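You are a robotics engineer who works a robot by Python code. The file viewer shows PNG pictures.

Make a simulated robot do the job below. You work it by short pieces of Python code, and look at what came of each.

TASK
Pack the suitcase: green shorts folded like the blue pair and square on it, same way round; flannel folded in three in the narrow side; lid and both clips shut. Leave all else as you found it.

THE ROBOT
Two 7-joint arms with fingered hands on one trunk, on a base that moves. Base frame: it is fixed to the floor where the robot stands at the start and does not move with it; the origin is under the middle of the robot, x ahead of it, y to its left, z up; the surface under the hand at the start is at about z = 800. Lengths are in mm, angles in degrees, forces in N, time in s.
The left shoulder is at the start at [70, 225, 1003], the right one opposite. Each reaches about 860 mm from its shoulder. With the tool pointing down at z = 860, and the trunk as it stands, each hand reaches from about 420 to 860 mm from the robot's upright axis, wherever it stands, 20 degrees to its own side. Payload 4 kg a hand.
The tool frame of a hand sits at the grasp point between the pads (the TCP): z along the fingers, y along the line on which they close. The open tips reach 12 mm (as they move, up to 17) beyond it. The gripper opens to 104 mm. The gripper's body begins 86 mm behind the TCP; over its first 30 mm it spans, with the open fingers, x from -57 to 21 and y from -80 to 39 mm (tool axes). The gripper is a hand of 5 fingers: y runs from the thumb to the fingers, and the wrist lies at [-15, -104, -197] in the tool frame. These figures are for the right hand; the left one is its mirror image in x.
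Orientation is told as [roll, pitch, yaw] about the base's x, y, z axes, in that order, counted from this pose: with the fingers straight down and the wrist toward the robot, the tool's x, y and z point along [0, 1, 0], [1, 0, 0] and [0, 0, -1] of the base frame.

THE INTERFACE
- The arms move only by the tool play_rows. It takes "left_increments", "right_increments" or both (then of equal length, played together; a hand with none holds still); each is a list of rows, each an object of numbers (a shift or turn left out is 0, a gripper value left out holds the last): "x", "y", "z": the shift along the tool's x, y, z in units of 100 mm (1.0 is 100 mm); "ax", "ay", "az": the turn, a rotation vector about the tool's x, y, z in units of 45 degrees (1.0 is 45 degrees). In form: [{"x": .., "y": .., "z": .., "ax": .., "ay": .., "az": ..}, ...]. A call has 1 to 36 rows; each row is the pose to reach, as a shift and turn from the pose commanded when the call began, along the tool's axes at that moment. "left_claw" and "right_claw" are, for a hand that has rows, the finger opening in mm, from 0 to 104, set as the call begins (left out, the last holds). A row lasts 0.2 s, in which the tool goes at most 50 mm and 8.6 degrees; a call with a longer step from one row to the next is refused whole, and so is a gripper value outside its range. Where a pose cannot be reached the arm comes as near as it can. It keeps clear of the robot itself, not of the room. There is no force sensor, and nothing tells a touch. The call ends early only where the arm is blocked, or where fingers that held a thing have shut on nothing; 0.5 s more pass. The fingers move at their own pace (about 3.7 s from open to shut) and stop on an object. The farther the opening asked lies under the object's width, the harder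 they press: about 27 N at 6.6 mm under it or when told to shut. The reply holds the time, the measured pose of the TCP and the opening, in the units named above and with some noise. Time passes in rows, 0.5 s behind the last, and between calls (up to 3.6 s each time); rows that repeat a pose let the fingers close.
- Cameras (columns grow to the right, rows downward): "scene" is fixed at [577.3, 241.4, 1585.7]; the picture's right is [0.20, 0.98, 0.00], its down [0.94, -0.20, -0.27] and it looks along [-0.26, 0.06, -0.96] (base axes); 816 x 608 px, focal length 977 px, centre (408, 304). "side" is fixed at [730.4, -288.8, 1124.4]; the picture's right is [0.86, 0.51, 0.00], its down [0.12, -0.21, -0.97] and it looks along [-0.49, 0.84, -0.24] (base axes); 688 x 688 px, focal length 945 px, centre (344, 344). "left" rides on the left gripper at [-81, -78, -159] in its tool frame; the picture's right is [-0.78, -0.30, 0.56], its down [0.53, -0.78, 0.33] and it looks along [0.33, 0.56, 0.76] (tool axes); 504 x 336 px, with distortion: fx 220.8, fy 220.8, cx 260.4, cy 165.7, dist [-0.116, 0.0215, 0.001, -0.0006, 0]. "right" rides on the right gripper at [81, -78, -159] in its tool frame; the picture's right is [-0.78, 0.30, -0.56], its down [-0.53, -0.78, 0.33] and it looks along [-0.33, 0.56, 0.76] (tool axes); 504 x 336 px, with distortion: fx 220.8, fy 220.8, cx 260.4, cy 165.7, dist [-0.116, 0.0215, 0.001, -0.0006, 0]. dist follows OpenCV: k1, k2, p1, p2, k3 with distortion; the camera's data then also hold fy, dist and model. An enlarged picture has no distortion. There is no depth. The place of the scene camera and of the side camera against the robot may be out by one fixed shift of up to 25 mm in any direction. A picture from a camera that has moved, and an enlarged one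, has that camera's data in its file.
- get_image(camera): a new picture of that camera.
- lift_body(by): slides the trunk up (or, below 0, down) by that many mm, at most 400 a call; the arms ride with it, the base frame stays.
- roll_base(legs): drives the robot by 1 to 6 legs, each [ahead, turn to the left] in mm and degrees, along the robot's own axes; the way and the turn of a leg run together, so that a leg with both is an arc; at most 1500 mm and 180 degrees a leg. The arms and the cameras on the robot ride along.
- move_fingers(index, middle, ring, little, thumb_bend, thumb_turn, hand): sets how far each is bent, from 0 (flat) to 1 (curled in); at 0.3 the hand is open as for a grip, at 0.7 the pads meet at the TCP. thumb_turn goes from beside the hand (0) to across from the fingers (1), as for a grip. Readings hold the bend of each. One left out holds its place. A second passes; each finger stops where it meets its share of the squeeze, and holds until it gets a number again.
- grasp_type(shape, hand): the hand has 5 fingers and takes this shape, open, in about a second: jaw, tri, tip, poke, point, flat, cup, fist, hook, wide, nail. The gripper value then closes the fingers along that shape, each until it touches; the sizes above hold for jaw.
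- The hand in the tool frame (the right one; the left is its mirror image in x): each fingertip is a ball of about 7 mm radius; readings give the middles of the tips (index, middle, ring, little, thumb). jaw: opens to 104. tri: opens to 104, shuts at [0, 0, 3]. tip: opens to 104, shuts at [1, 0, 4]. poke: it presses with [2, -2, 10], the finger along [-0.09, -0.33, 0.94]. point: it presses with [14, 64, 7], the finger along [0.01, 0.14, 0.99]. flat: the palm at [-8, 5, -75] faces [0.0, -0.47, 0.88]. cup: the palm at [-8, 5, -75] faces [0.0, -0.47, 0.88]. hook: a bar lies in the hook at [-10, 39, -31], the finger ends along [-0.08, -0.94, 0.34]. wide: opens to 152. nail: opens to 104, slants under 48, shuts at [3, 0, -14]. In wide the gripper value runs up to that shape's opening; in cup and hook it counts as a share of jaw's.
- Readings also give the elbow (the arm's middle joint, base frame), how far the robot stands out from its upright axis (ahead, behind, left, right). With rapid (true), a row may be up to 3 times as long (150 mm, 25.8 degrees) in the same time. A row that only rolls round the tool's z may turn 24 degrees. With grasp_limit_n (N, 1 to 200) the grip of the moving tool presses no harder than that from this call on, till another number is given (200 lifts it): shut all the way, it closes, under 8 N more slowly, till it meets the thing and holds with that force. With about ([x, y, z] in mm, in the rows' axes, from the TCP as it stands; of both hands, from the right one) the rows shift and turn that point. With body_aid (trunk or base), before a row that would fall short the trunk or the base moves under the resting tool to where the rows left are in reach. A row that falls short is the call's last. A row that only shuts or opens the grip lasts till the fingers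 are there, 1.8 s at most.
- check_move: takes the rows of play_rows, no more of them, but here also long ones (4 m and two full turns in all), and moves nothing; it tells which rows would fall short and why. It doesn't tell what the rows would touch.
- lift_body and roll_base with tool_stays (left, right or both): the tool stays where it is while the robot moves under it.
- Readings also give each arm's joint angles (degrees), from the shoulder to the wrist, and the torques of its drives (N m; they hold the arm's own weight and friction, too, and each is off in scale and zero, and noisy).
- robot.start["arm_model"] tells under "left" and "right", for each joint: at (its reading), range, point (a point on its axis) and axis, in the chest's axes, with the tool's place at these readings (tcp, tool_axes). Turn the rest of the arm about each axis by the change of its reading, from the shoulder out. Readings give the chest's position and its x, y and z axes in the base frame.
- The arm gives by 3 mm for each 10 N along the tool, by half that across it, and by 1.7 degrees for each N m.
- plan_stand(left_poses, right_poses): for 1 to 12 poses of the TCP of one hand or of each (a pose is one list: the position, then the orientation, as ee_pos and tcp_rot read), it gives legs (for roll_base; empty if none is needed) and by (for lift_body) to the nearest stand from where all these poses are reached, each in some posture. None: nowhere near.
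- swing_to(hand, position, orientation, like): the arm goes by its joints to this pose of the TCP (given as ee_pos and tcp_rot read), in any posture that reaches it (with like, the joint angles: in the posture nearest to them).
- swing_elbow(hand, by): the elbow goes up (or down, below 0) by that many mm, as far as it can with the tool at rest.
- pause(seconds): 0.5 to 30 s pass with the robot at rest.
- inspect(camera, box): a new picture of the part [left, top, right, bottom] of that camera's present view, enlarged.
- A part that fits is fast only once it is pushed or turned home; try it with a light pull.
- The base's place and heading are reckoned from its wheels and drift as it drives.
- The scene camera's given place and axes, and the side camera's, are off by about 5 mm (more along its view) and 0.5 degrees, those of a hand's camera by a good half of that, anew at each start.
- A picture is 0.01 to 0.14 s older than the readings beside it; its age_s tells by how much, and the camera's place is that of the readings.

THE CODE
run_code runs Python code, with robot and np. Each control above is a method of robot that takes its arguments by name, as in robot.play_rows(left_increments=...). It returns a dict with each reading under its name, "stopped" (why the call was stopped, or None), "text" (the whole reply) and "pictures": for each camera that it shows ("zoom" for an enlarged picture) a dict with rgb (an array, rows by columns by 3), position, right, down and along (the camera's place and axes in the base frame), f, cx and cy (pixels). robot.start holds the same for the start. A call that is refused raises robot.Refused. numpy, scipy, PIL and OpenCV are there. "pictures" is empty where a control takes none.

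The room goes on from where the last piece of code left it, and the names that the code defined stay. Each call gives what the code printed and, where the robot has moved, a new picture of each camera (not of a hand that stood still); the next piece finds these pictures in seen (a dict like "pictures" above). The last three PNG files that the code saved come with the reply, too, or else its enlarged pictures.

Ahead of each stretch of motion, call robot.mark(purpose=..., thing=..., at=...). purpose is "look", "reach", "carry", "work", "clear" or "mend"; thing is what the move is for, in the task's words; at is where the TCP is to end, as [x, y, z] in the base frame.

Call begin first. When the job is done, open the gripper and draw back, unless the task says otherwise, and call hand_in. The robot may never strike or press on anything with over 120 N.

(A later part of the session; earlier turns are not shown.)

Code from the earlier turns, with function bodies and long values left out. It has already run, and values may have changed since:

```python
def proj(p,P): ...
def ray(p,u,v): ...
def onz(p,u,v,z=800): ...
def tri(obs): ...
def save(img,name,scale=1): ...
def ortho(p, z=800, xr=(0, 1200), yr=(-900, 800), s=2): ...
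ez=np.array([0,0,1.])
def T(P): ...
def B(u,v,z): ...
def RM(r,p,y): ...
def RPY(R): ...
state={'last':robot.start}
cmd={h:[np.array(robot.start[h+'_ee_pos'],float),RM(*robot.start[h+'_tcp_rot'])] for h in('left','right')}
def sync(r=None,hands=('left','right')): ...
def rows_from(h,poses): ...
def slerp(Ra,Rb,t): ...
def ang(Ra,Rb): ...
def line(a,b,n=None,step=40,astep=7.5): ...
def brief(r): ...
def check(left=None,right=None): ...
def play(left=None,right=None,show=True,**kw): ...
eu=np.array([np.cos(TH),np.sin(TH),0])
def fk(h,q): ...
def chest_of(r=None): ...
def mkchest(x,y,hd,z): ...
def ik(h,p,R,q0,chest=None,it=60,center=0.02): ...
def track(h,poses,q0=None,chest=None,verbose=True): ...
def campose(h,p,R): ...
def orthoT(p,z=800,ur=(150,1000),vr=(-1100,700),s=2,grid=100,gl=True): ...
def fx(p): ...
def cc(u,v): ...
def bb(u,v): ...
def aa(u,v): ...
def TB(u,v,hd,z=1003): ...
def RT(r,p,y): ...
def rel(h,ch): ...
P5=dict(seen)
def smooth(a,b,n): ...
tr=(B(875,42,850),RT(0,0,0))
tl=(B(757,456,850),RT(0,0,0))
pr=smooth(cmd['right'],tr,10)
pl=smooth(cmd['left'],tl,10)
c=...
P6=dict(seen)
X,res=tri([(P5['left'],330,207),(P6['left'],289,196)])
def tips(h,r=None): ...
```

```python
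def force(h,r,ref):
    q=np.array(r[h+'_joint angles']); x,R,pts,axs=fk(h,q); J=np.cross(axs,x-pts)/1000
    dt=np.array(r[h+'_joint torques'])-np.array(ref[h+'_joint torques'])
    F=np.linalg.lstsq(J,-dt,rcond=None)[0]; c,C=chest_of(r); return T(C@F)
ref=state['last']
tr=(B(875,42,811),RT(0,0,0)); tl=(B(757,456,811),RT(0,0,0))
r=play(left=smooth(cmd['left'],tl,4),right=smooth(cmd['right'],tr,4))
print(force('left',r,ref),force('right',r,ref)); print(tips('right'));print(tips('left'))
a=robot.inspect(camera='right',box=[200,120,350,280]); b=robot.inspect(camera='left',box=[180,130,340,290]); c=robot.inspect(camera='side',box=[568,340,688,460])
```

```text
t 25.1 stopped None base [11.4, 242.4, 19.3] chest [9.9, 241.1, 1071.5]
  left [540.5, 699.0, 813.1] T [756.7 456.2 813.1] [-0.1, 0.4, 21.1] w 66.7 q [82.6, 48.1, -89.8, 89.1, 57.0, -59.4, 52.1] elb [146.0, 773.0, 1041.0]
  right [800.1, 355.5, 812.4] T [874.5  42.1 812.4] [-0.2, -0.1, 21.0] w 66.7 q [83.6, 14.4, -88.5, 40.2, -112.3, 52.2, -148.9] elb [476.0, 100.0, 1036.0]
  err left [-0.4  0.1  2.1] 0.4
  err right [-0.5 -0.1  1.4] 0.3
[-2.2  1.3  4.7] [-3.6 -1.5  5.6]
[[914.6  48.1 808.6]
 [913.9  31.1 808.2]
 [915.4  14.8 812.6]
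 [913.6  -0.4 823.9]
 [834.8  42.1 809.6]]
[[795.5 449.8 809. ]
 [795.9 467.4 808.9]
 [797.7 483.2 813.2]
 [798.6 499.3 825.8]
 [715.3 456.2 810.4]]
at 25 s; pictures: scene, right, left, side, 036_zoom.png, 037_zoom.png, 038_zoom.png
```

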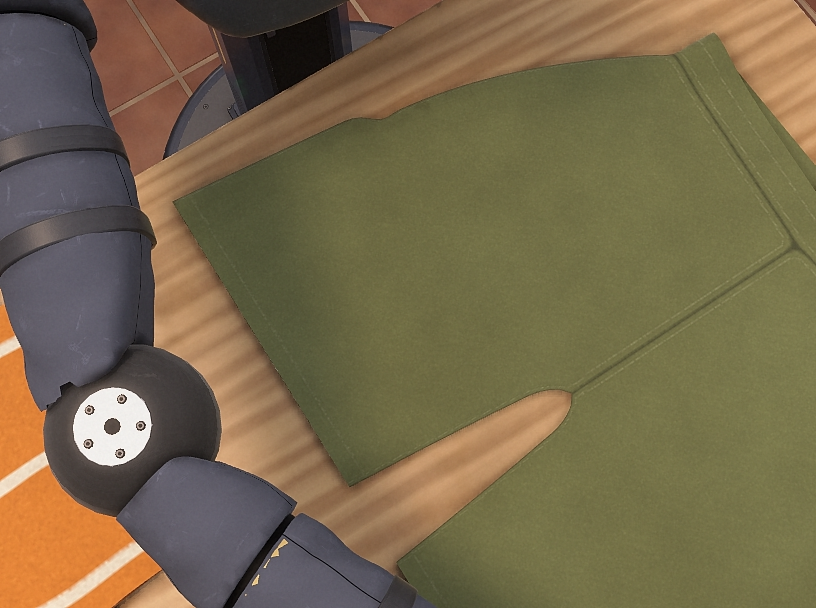

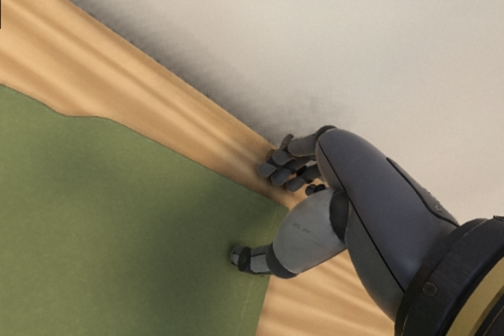

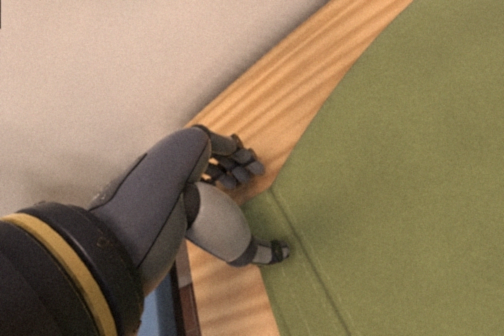

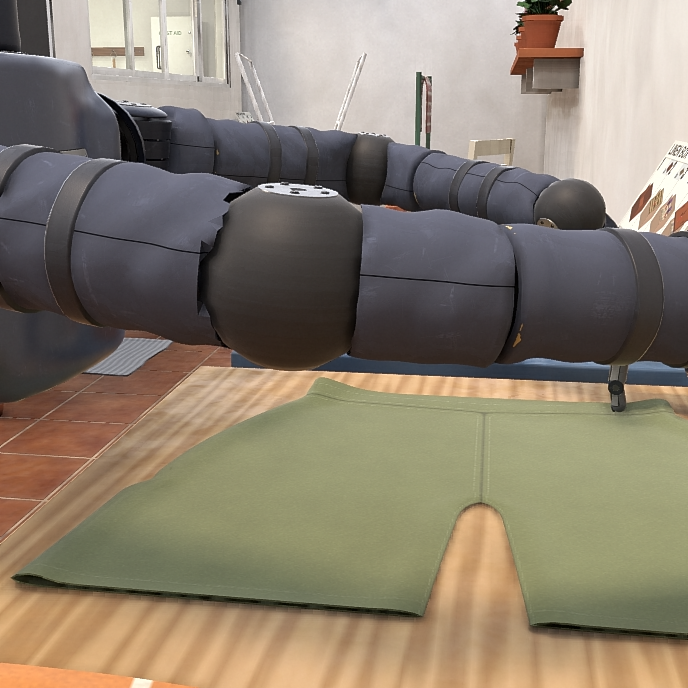

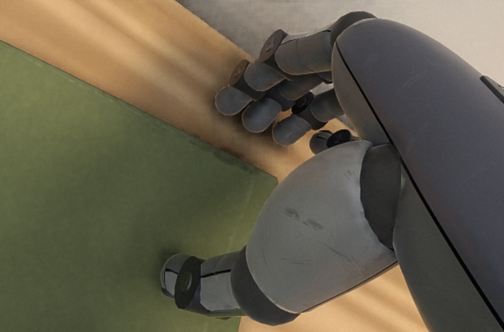

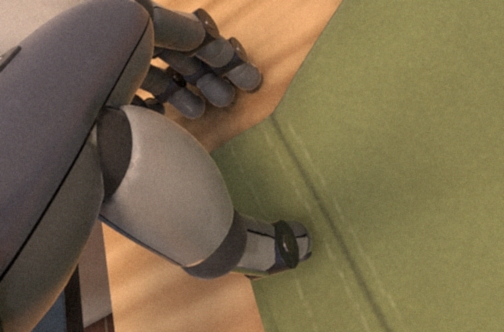

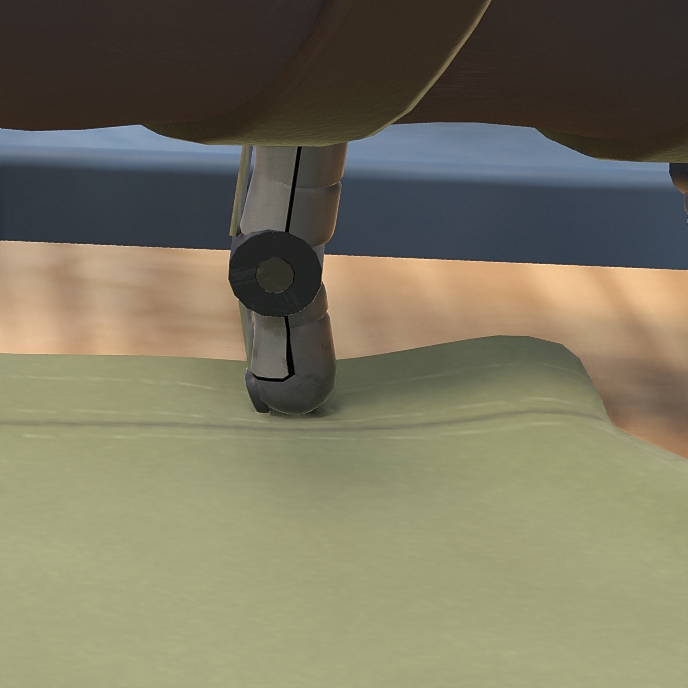

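```python
def hold(h,n): return [tuple(cmd[h])]*n
r=play(left=hold('left',6),right=hold('right',6),left_claw=0,right_claw=0)
print(force('left',r,ref),force('right',r,ref)); print(r['left_fingertips'],r['right_fingertips'])
a=robot.inspect(camera='right',box=[200,120,350,280]); b=robot.inspect(camera='left',box=[180,130,340,290]); c=robot.inspect(camera='side',box=[568,340,688,460])
```

```text
t 29.2 stopped None base [11.4, 242.4, 19.3] chest [9.5, 240.9, 1071.4]
  left [540.1, 697.8, 813.6] T [755.9 455.3 813.6] [-0.1, 0.3, 21.0] w 0.0 q [82.6, 48.1, -89.7, 89.3, 56.9, -59.4, 52.2] elb [146.0, 773.0, 1041.0]
  right [799.6, 356.1, 813.9] T [874.3  42.8 813.9] [-0.2, -0.2, 21.1] w 0.0 q [83.7, 14.5, -88.5, 40.4, -112.4, 52.2, -148.7] elb [476.0, 99.0, 1037.0]
  err left [-0.8 -1.1  2.6] 0.4
  err right [-1.   0.5  2.9] 0.3
[-1.3 -0.8  4.1] [-2.8  0.2  6.5]
[[-6.5, 2.3, 4.2], [10.6, -0.2, 5.2], [26.9, -2.3, 1.0], [42.5, 1.2, -12.4], [-0.1, -14.6, 3.3]] [[5.9, -0.1, 3.6], [-10.2, 0.2, 3.4], [-26.5, 0.2, 0.4], [-42.4, 39.3, -11.3], [1.5, -12.2, 3.0]]
at 29 s; pictures: scene, right, left, side, 041_zoom.png, 042_zoom.png, 043_zoom.png
```

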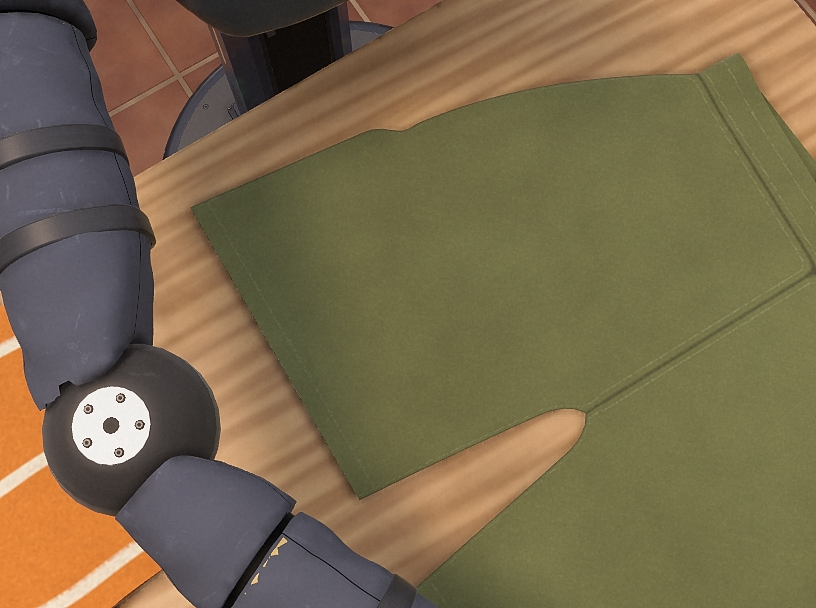

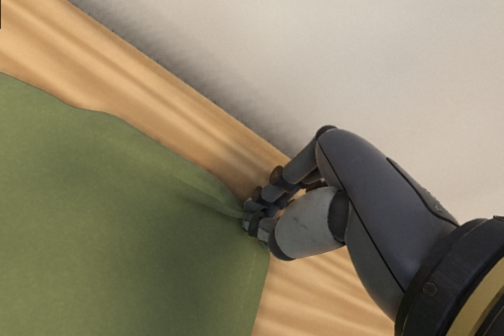

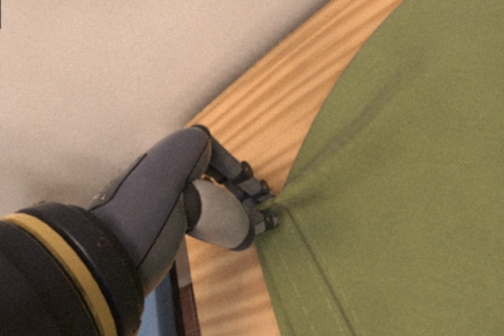

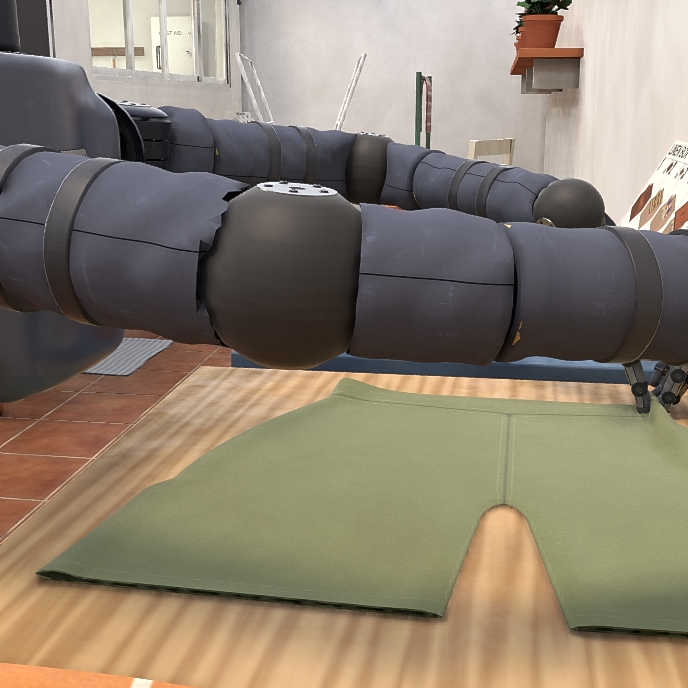

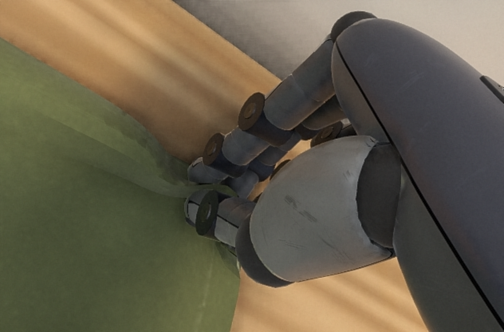

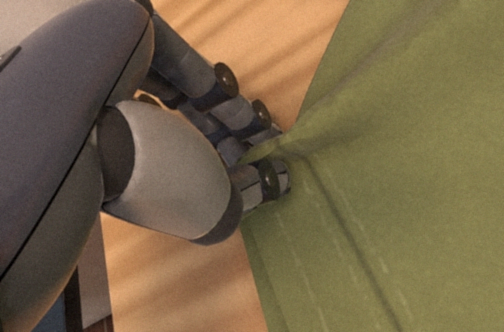

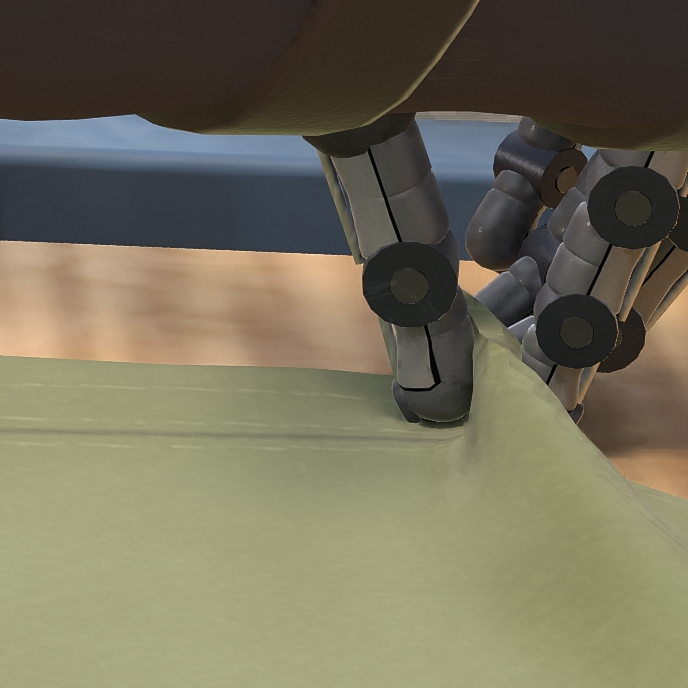

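```python
P7=dict(seen); S7=fx(P7['scene'])
for n,uv in dict(hem_out=(191,208),hem_in=(359,499),crotch=(587,412),waist=(738,53),band=(697,73),bandmid=(813,271)).items(): print(n,T(onz(S7,*uv,806)))
save(orthoT(P7['right'],805,(500,1000),(-150,600),0.75,50),'a.png')
```

```text
hem_out [277.5  11.4 806. ]
hem_in [560.6   1.3 806. ]
crotch [602.1 190.8 806. ]
waist [414.4 491.9 806. ]
band [410.2 449.3 806. ]
bandmid [608.7 418.1 806. ]
at 29 s; pictures: a.png
```

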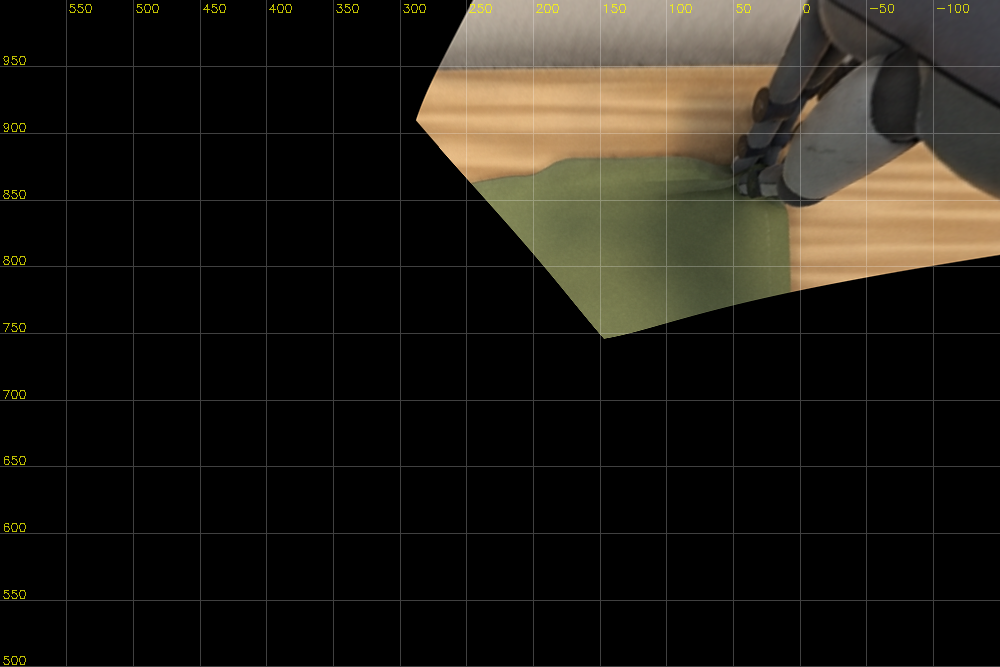

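```python
A0=B(592.7,42,806); A1=B(604.7,456,806); axd=(A1-A0)/np.linalg.norm(A1-A0)
g0={h:cmd[h][0].copy() for h in('left','right')}
for h in g0: g0[h][2]=813
def arcpose(h,th,k,pitch,yaw=0):
    d=g0[h]-A0; al=d@axd; rad=d-al*axd; rr=np.linalg.norm(rad[:2]); e1=np.cross(axd,ez)
    p=A0+al*axd+k*rr*(np.cos(np.radians(th))*e1+np.sin(np.radians(th))*ez)+np.array([0,0,7.])*abs(np.cos(np.radians(th)))
    return (p,RT(0,pitch,yaw))
ths=[2,6,12,19,26,33,40,47,54,61,68,75,81,86,90]
mk=lambda h:[arcpose(h,t,1-0.035*min(1,t/30),-22*t/90,-1.7*t/90) for t in ths]
pl,pr=mk('left'),mk('right')
print(T(pl[-1][0]),T(pr[-1][0]))
track('right',pr);track('left',pl)
c=robot.check_move(right_increments=rows_from('right',pr),left_increments=rows_from('left',pl)); print(c['text'][:200])
if 'short' not in c['text']:
    robot.mark(purpose='work',thing='green shorts',at=pr[-1][0].tolist())
    r=play(left=pl,right=pr)
```

```text
[604.8 460.4 952.9] [ 592.9   50.2 1078.3]
right q [ 121.9   51.3  -92.3  130.1 -118.1   83.2  -99.3] worst [ 0.   0.  13.9] elbow [ 409.1 -117.2 1188.4]
left q [ 79.4  74.4 -72.5 138.4  39.5 -71.9  69.8] worst [0.  0.  5.6] elbow [  -1.9  806.4 1057.8]
every row is in reach
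left fingertips at the last pose, as now bent (base frame): [[403.0, 643.0, 951.0], [395.0, 657.0, 950.0], [388.0, 673.0, 952.0], [380.0, 687.0, 965.0], [386.0, 643.0, 945.0]]
ri
t 32.7 stopped None base [11.4, 242.4, 19.3] chest [10.9, 241.4, 1072.7]
  left [396.8, 647.2, 953.1] T [604.  459.9 953.1] [-0.1, -21.9, 19.7] w 0.0 q [87.6, 74.9, -81.5, 138.9, 39.4, -70.8, 72.2] elb [-3.0, 807.0, 1071.0]
  right [534.4, 261.1, 1078.1] T [ 592.7   50.2 1078.1] [0.1, -22.0, 19.3] w 0.0 q [110.9, 50.9, -80.0, 130.5, -120.9, 89.8, -102.5] elb [427.0, -109.0, 1156.0]
  err left [-0.6 -0.8  0.2] 0.2
  err right [-0.3 -0.1 -0.2] 0.2
at 33 s; pictures: scene, right, left, side
```

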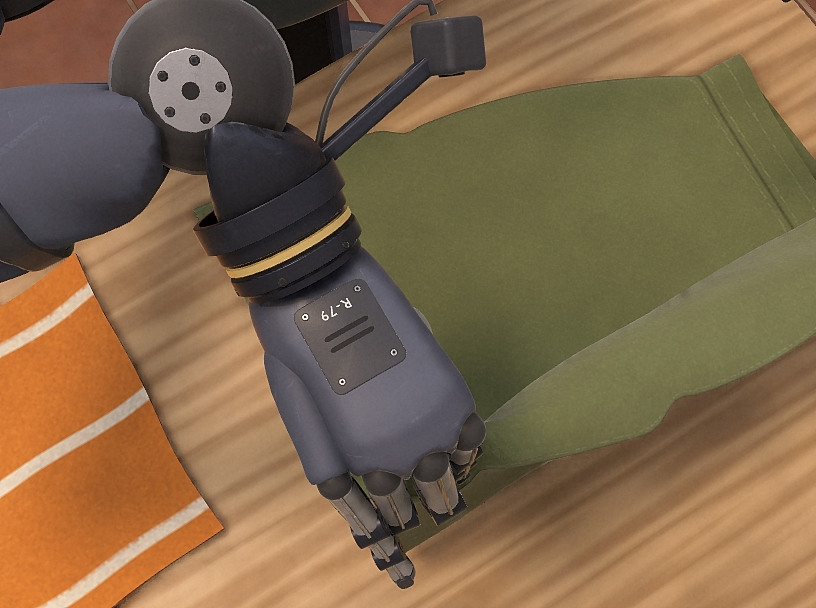

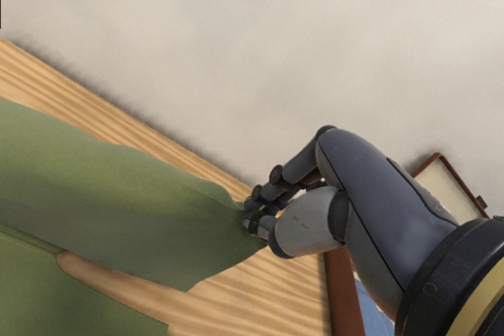

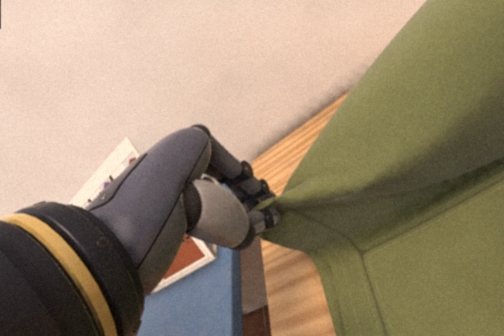

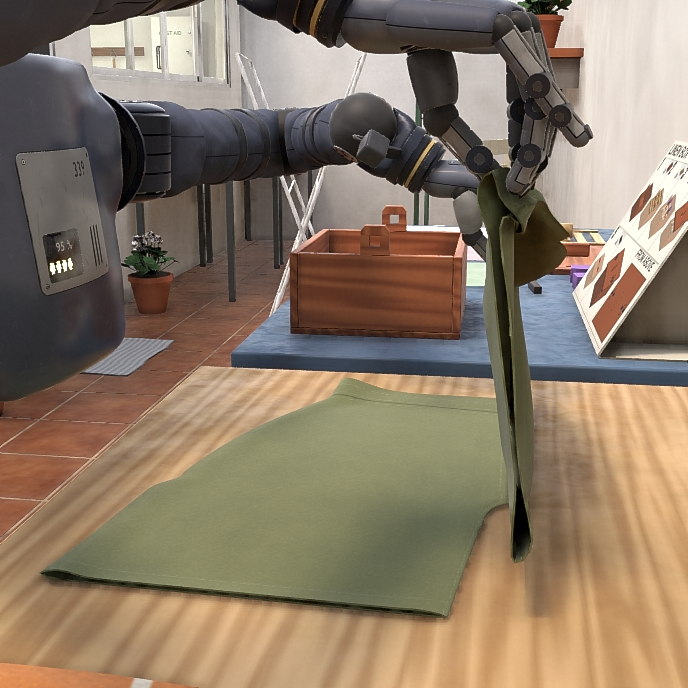

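```python
P8=dict(seen)
r=robot.roll_base(legs=[[-270,0]],tool_stays='both'); sync(r); brief(r); print(T(r['chest position'])); print(r['text'][:300])
c=robot.inspect(camera='side',box=[430,130,630,330])
```

```text
t 41.1 stopped None base [-254.7, 146.0, 19.4] chest [-253.7, 149.0, 1074.8]
  left [387.7, 644.0, 952.8] T [594.3 460.2 952.8] [0.0, -21.9, 19.6] w 0.0 q [89.6, 41.1, -85.3, 75.5, 48.1, -48.3, 49.3] elb [-82.0, 661.0, 1075.0]
  right [525.3, 257.7, 1078.0] T [ 582.9   50.3 1078. ] [0.0, -21.9, 19.3] w 0.0 q [102.8, 27.0, -85.0, 67.9, -124.5, 60.8, -131.7] elb [208.0, -67.0, 1144.0]
[-182.6  230.7 1074.8]
time_s: 41.1
left_ee_pos: [387.7, 644.0, 952.8]
left_tcp_rot: [0.0, -21.9, 19.6]
left_grip_width: 0.0
left_shape: jaw
left_bend: [0.69, 0.71, 0.72, 0.72, 0.65, 1.0]
left_fingertips: [[-6.5, 2.3, 4.2], [9.1, -0.4, 5.5], [26.9, -2.3, 1.0], [42.5, 1.2, -12.4], [-1.9, -12.7, 2.7]]
left_joint angles: [89
at 42 s; pictures: scene, right, left, side, 049_zoom.png
```

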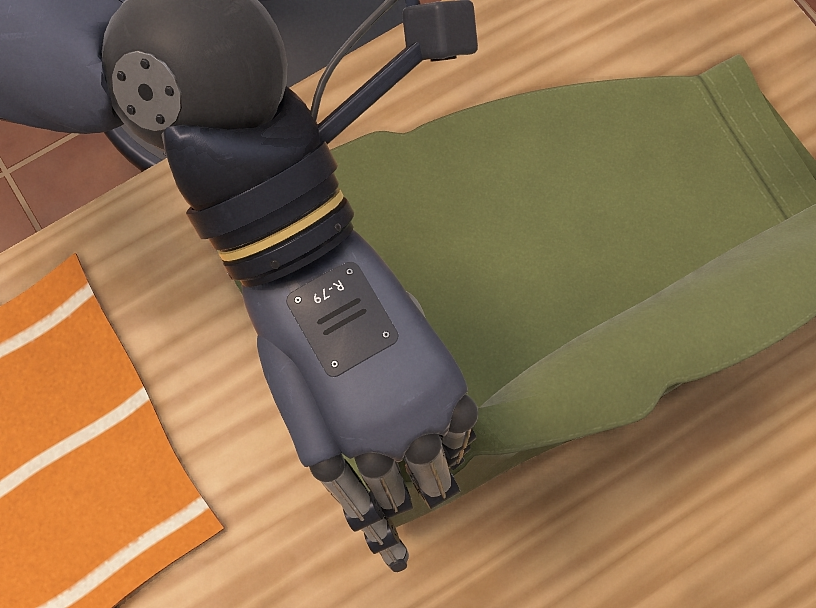

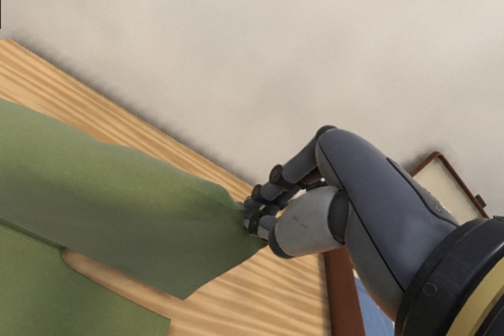

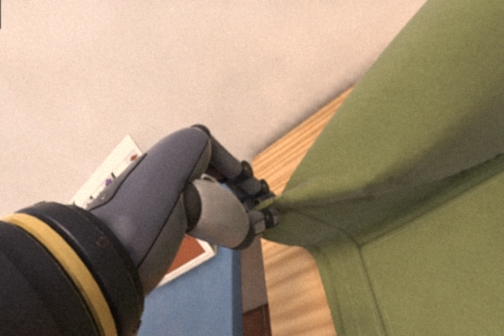

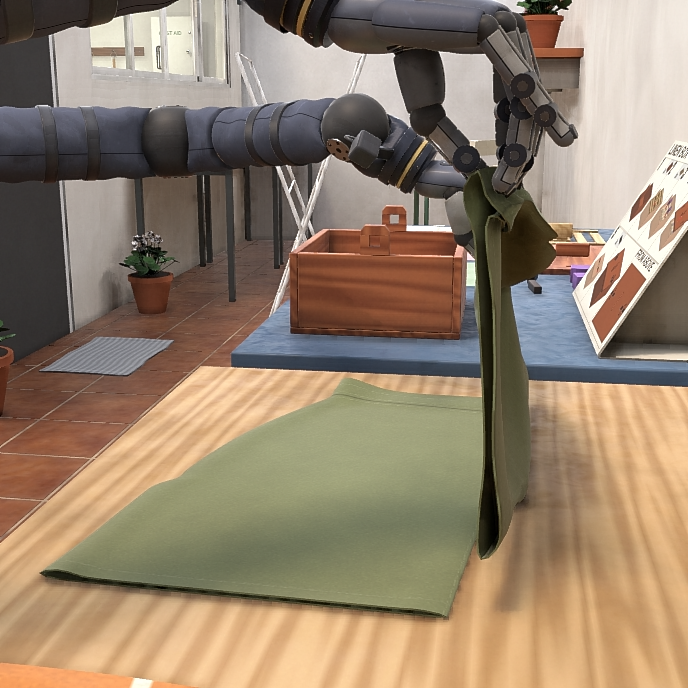

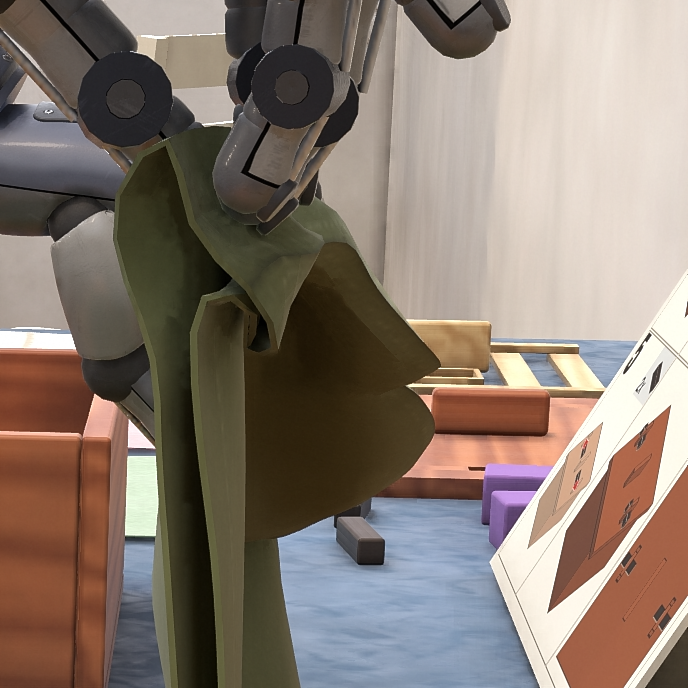

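```python
ths=[98,105,112,119,126,133,140,147,153,158,162]
mk=lambda h:[arcpose(h,t,0.965,-22-13*(t-90)/72,-1.7*t/90) for t in ths]
pl,pr=mk('left'),mk('right')
print(T(pl[-1][0]),T(pr[-1][0]))
track('right',pr);track('left',pl)
c=robot.check_move(right_increments=rows_from('right',pr),left_increments=rows_from('left',pl)); print(c['text'][:400])
if 'short' not in c['text']:
    robot.mark(purpose='work',thing='green shorts',at=pr[-1][0].tolist())
    r=play(left=pl,right=pr)
```

```text
[465.2 464.5 858.1] [334.1  57.7 896.8]
right q [ 108.7   43.6 -128.5  137.8 -163.    84.5  -63.5] worst [35.6  9.4  1. ] elbow [ 185.1 -165.2 1143. ]
left q [ 58.2  59.6 -71.9 111.9   2.8 -50.3  78.9] worst [ 0.   0.  32.1] elbow [-202.6  696.3  983.4]
right hand would fall short: row 11 (row 11: joint 3, 5 at its end (1 is at the shoulder); short by 20.0 mm and 1.0 degrees; another posture of the arm reaches the last pose; with body_aid the robot looks for a place from which the rows are in reach)
left fingertips at the last pose, as now bent (base frame): [[272.0, 597.0, 857.0], [265.0, 610.0, 854.0], [257.0, 627.0, 857.0], [246.0, 640.0, 869.
at 42 s; pictures: scene, side
```

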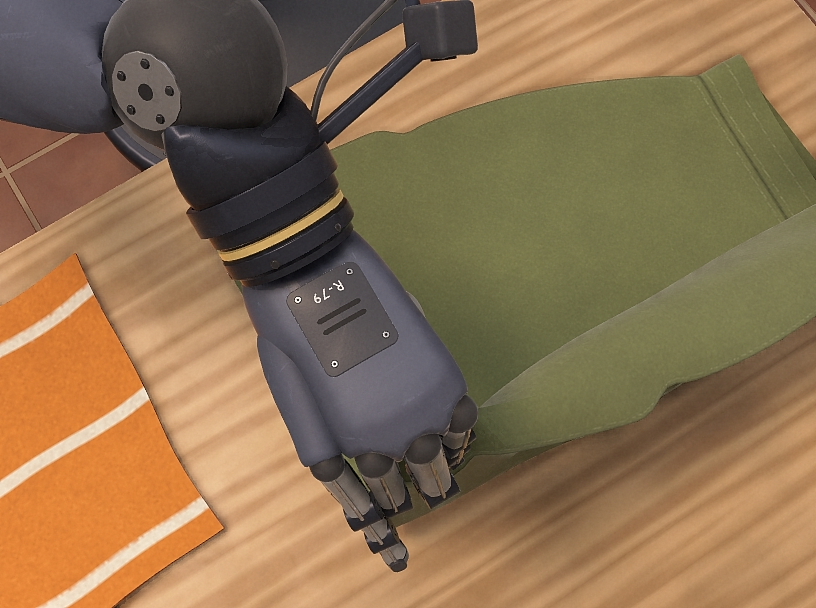

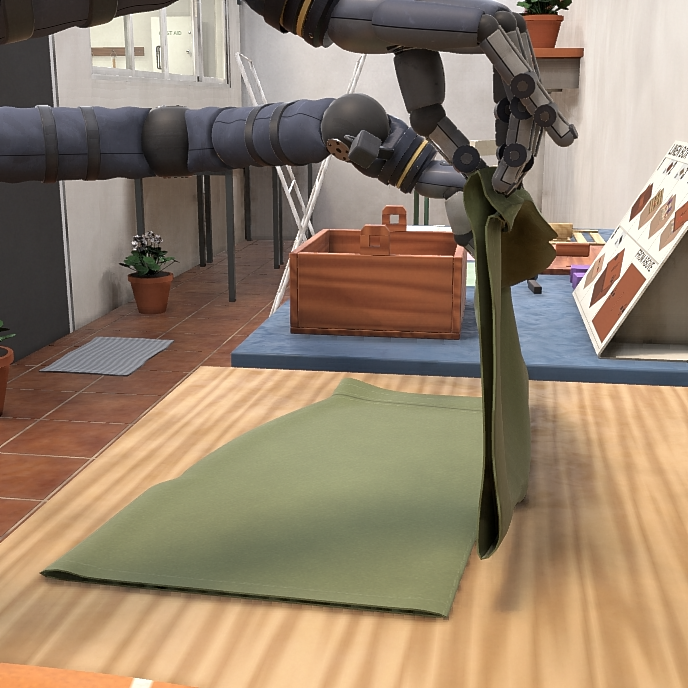

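```python
for pe in (-15,-8,0):
    ths=[98,105,112,119,126,133,140,147,153,158,162,168,173]
    mk=lambda h:[arcpose(h,t,0.965,-22+(pe+22)*(t-90)/83,-1.7*t/90) for t in ths]
    pl,pr=mk('left'),mk('right')
    pr2=pr+line(pr[-1],(pr[-1][0]-70*eu,pr[-1][1]),n=3)
    print(pe); track('right',pr2)
    c=robot.check_move(right_increments=rows_from('right',pr2)); print(c['text'][:230])
```

```text
-15
right q [  87.6   52.7 -104.9  143.  -156.5   88.1  -80.7] worst [9.1 1.3 1. ] elbow [ 172.4 -206.1 1060.6]
every row is in reach
right fingertips at the last pose, as now bent (base frame): [[214.0, 153.0, 843.0], [218.0, 136.0, 842.0], [223.0, 120.0, 846.0], [261.0, 116.0, 868.0], [205.0, 143.0, 841.0]]
-8
right q [  90.5   52.8 -102.5  141.2 -144.6   84.8  -84.2] worst [0.  0.  2.8] elbow [ 172.6 -206.3 1072.3]
every row is in reach
right fingertips at the last pose, as now bent (base frame): [[214.0, 152.0, 843.0], [217.0, 136.0, 842.0], [223.0, 120.0, 846.0], [263.0, 117.0, 864.0], [204.0, 143.0, 842.0]]
0
right q [  93.5   52.3 -101.1  136.7 -132.    81.7  -88.9] worst [0.  0.  7.3] elbow [ 173.7 -204.1 1084.1]
every row is in reach
right fingertips at the last pose, as now bent (base frame): [[213.0, 152.0, 842.0], [216.0, 136.0, 842.0], [223.0, 120.0, 846.0], [265.0, 118.0, 858.0], [204.0, 143.0, 843.0]]
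at 42 s; pictures: scene, side
```

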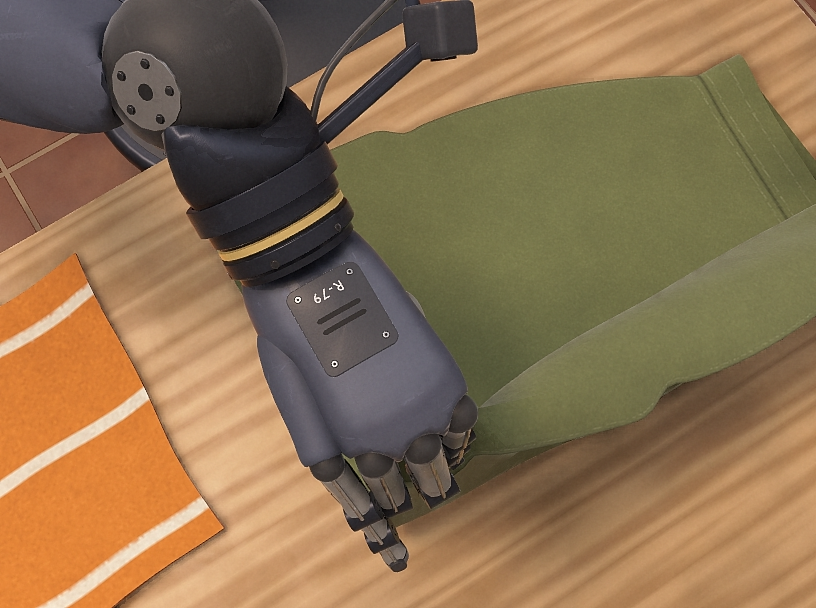

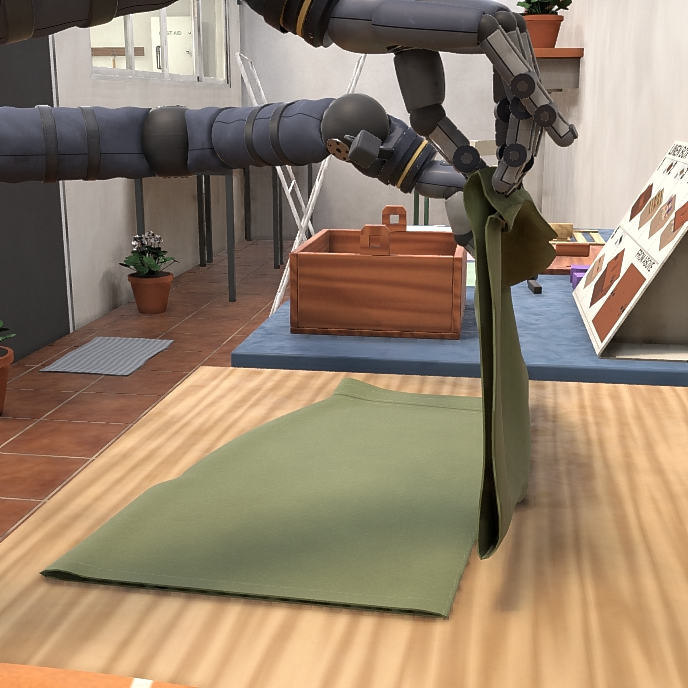

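```python
pe=-10
ths=[98,105,112,119,126,133,140,147,153,158,162,165]
mk=lambda h:[arcpose(h,t,0.965,-22+(pe+22)*(t-90)/83,-1.7*t/90) for t in ths]
pl,pr=mk('left'),mk('right')
robot.mark(purpose='work',thing='green shorts',at=pr[-1][0].tolist())
r=play(left=pl,right=pr)
```

```text
t 44.8 stopped None base [-254.7, 146.1, 19.4] chest [-253.9, 148.9, 1074.7]
  left [263.5, 600.4, 851.0] T [462.8 464.5 851. ] [0.2, -11.3, 18.2] w 0.0 q [81.4, 55.4, -87.6, 102.4, 43.8, -56.2, 59.9] elb [-158.0, 697.0, 1045.0]
  right [286.3, 173.2, 882.8] T [329.6  57.9 882.8] [0.0, -11.4, 18.3] w 0.0 q [89.2, 50.6, -93.1, 129.0, -141.0, 80.4, -95.1] elb [178.0, -195.0, 1070.0]
  err left [-0.2 -0.1  0.2] 0.3
  err right [-0.5 -0.  -0.4] 0.3
at 45 s; pictures: scene, right, left, side
```

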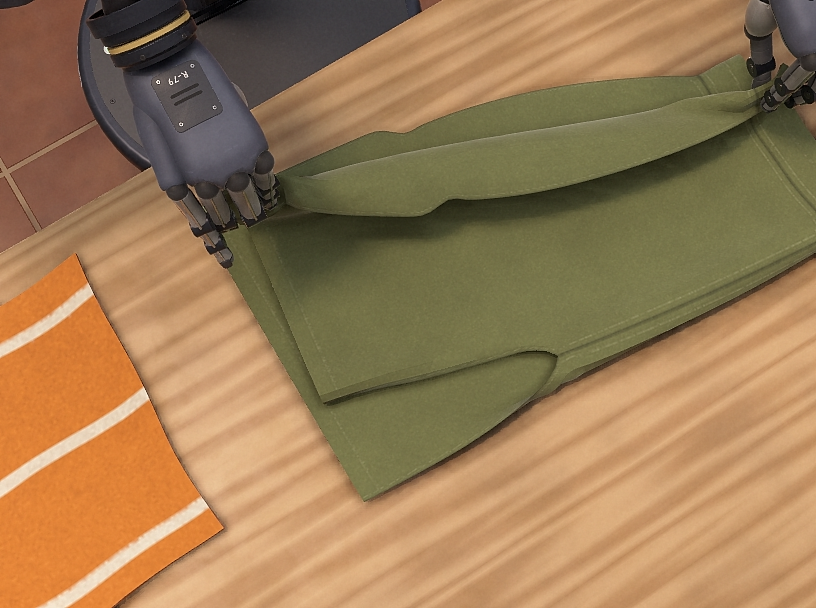

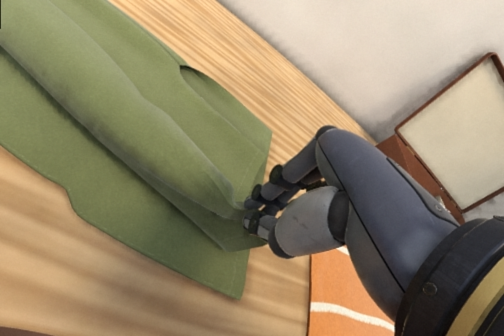

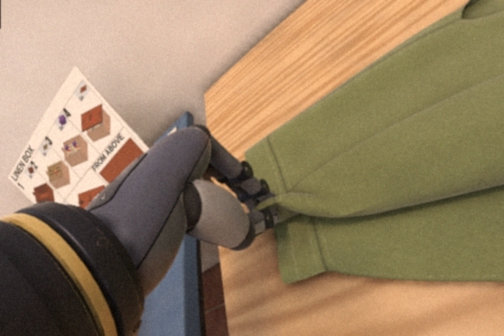

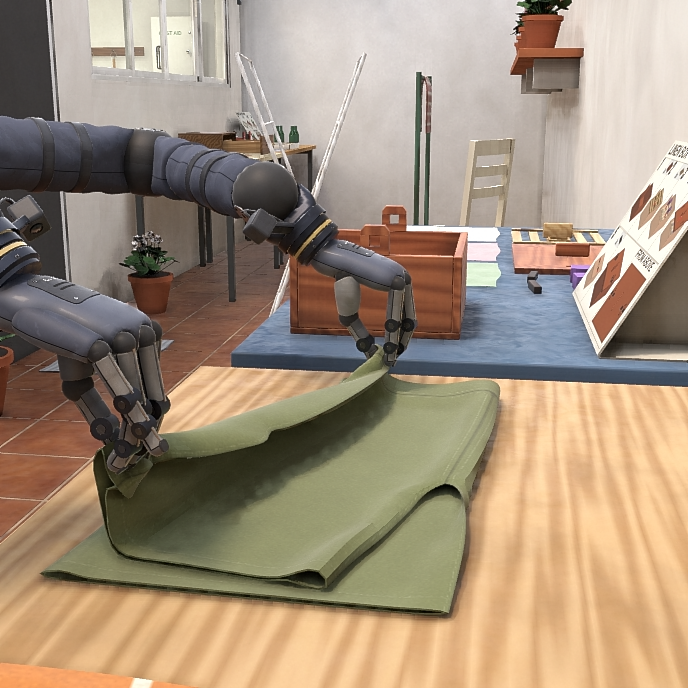

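```python
P9=dict(seen); S9=fx(P9['scene'])
print('top inner',T(onz(S9,327,402,814)),'bottom inner',T(onz(S9,366,501,806)),'fold',T(onz(S9,812,256,812)),T(onz(S9,545,397,810)))
def path(pts,Rs,ns):
    out=[]
    for i,n in enumerate(ns): out+=line((pts[i],Rs[i]),(pts[i+1],Rs[i+1]),n=n)
    return out
Rc=cmd['right'][1]; Rtop=RT(0,-15,-2)
pr=path([cmd['right'][0],B(480,54,1035),B(535,50,1060),B(578,48,1058)],[Rc,Rtop,Rtop,Rtop],[6,2,3])
pl=path([cmd['left'][0],B(555,462,938),B(585,461,953),B(603,460,952)],[cmd['left'][1],Rtop,Rtop,Rtop],[6,2,3])
robot.mark(purpose='mend',thing='green shorts',at=pr[-1][0].tolist())
r=play(left=pl,right=pr)
```

```text
top inner [483.3  20.4 814. ] bottom inner [564.8   5.  806. ] fold [598.3 422.5 812. ] [574.1 168.8 810. ]
t 48.1 stopped None base [-254.7, 146.1, 19.4] chest [-254.0, 148.9, 1077.2]
  left [395.8, 646.7, 952.8] T [602.9 459.8 952.8] [0.1, -15.1, 19.1] w 0.0 q [91.0, 36.4, -84.4, 66.0, 58.6, -51.7, 38.4] elb [-60.0, 646.0, 1084.1]
  right [521.4, 253.4, 1058.2] T [ 577.7   47.7 1058.2] [0.0, -15.0, 19.2] w 0.0 q [102.2, 25.2, -84.7, 63.4, -118.5, 64.0, -136.7] elb [210.0, -57.0, 1144.0]
  err left [-0.  -0.2  0.8] 0.2
  err right [-0.1 -0.4  0.2] 0.0
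at 48 s; pictures: scene, right, left, side
```

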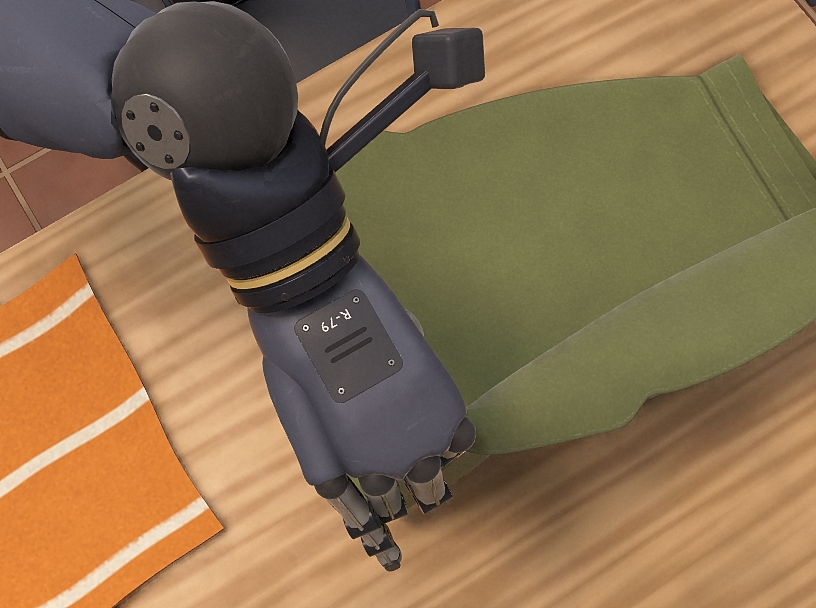

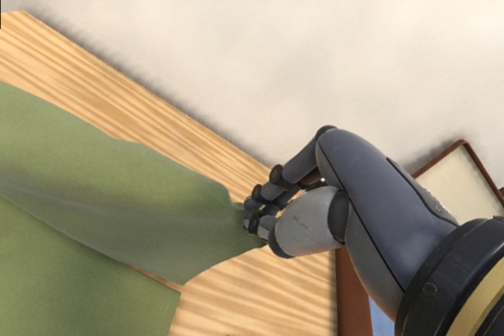

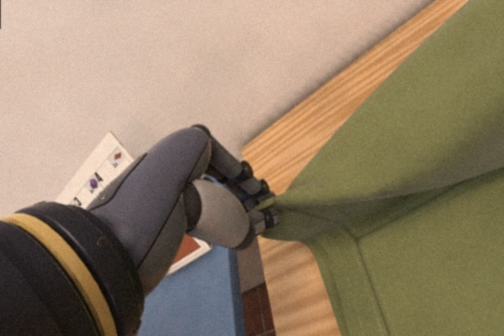

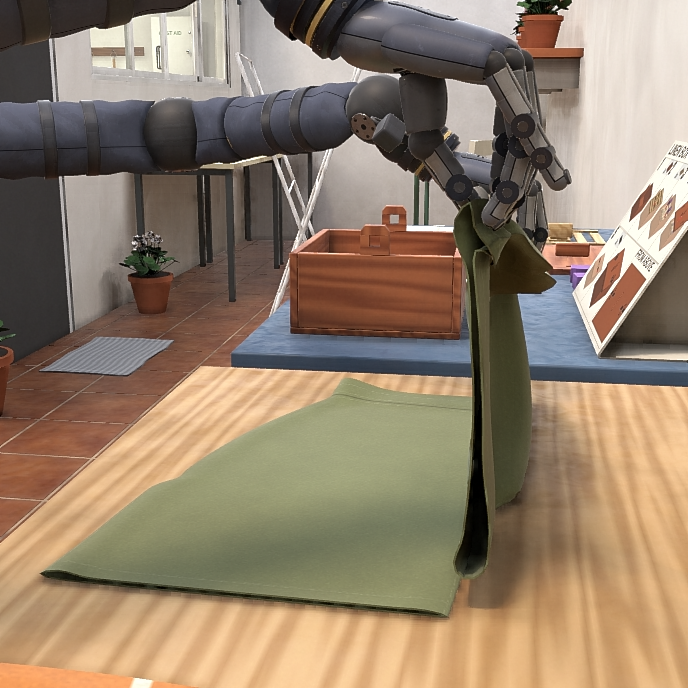

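```python
Re=RT(0,-5,-3)
pr=path([cmd['right'][0],B(568,47,1030),B(470,48,932),B(338,50,832)],[Rtop,RT(0,-14,-2),RT(0,-10,-3),Re],[2,5,6])
pl=path([cmd['left'][0],B(596,460,940),B(541,461,884),B(473,463,832)],[Rtop,RT(0,-14,-2),RT(0,-10,-3),Re],[2,5,6])
robot.mark(purpose='work',thing='green shorts',at=pr[-1][0].tolist())
r=play(left=pl,right=pr)
```

```text
t 52.3 stopped None base [-254.6, 146.1, 19.4] chest [-254.0, 149.0, 1075.3]
  left [273.2, 601.7, 831.6] T [472.3 462.2 831.6] [-0.2, -4.8, 18.2] w 0.0 q [82.2, 51.4, -88.9, 94.9, 52.2, -56.6, 53.8] elb [-136.0, 688.0, 1046.0]
  right [297.2, 169.0, 832.5] T [338.2  50.1 832.5] [0.0, -5.1, 18.1] w 0.0 q [85.0, 49.9, -95.1, 122.5, -139.4, 75.2, -97.9] elb [179.0, -192.0, 1054.0]
  err left [-0.4 -1.  -0.4] 0.3
  err right [0.2 0.2 0.5] 0.1
at 52 s; pictures: scene, right, left, side
```

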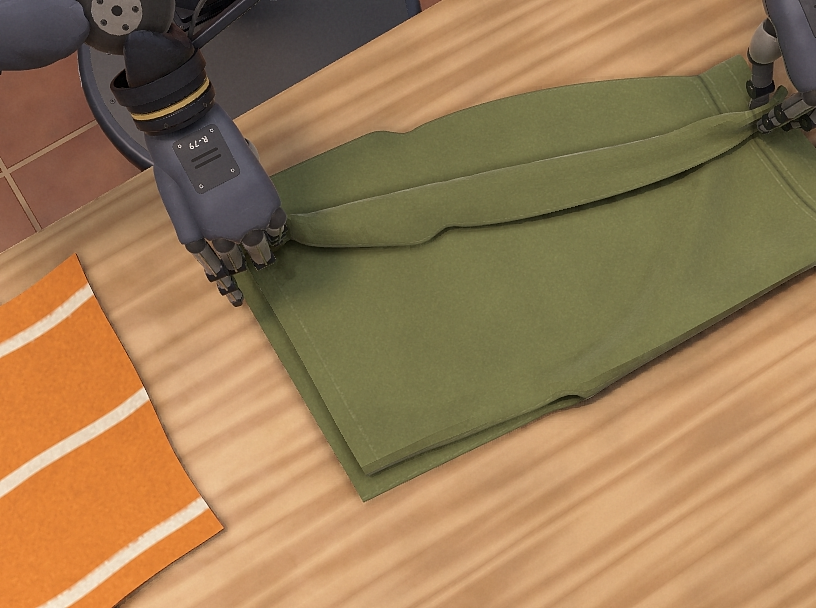

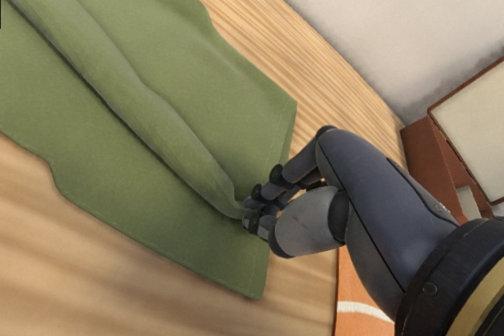

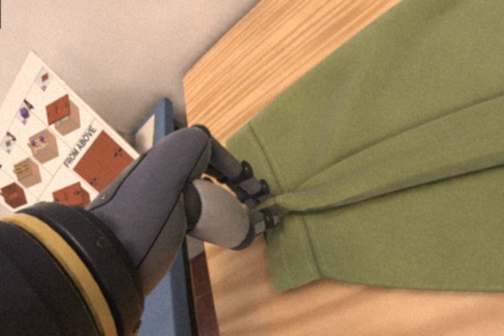

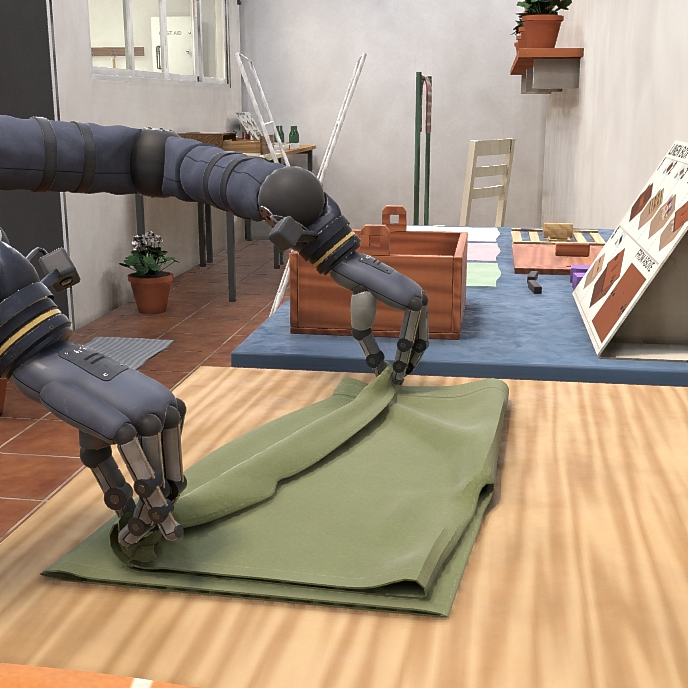

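```python
P10=dict(seen)
a=robot.inspect(camera='side',box=[70,450,270,610]); b=robot.inspect(camera='side',box=[320,330,460,450]); c=robot.inspect(camera='scene',box=[676,40,816,200])
```

```text
at 52 s; pictures: 063_zoom.png, 064_zoom.png, 065_zoom.png
```

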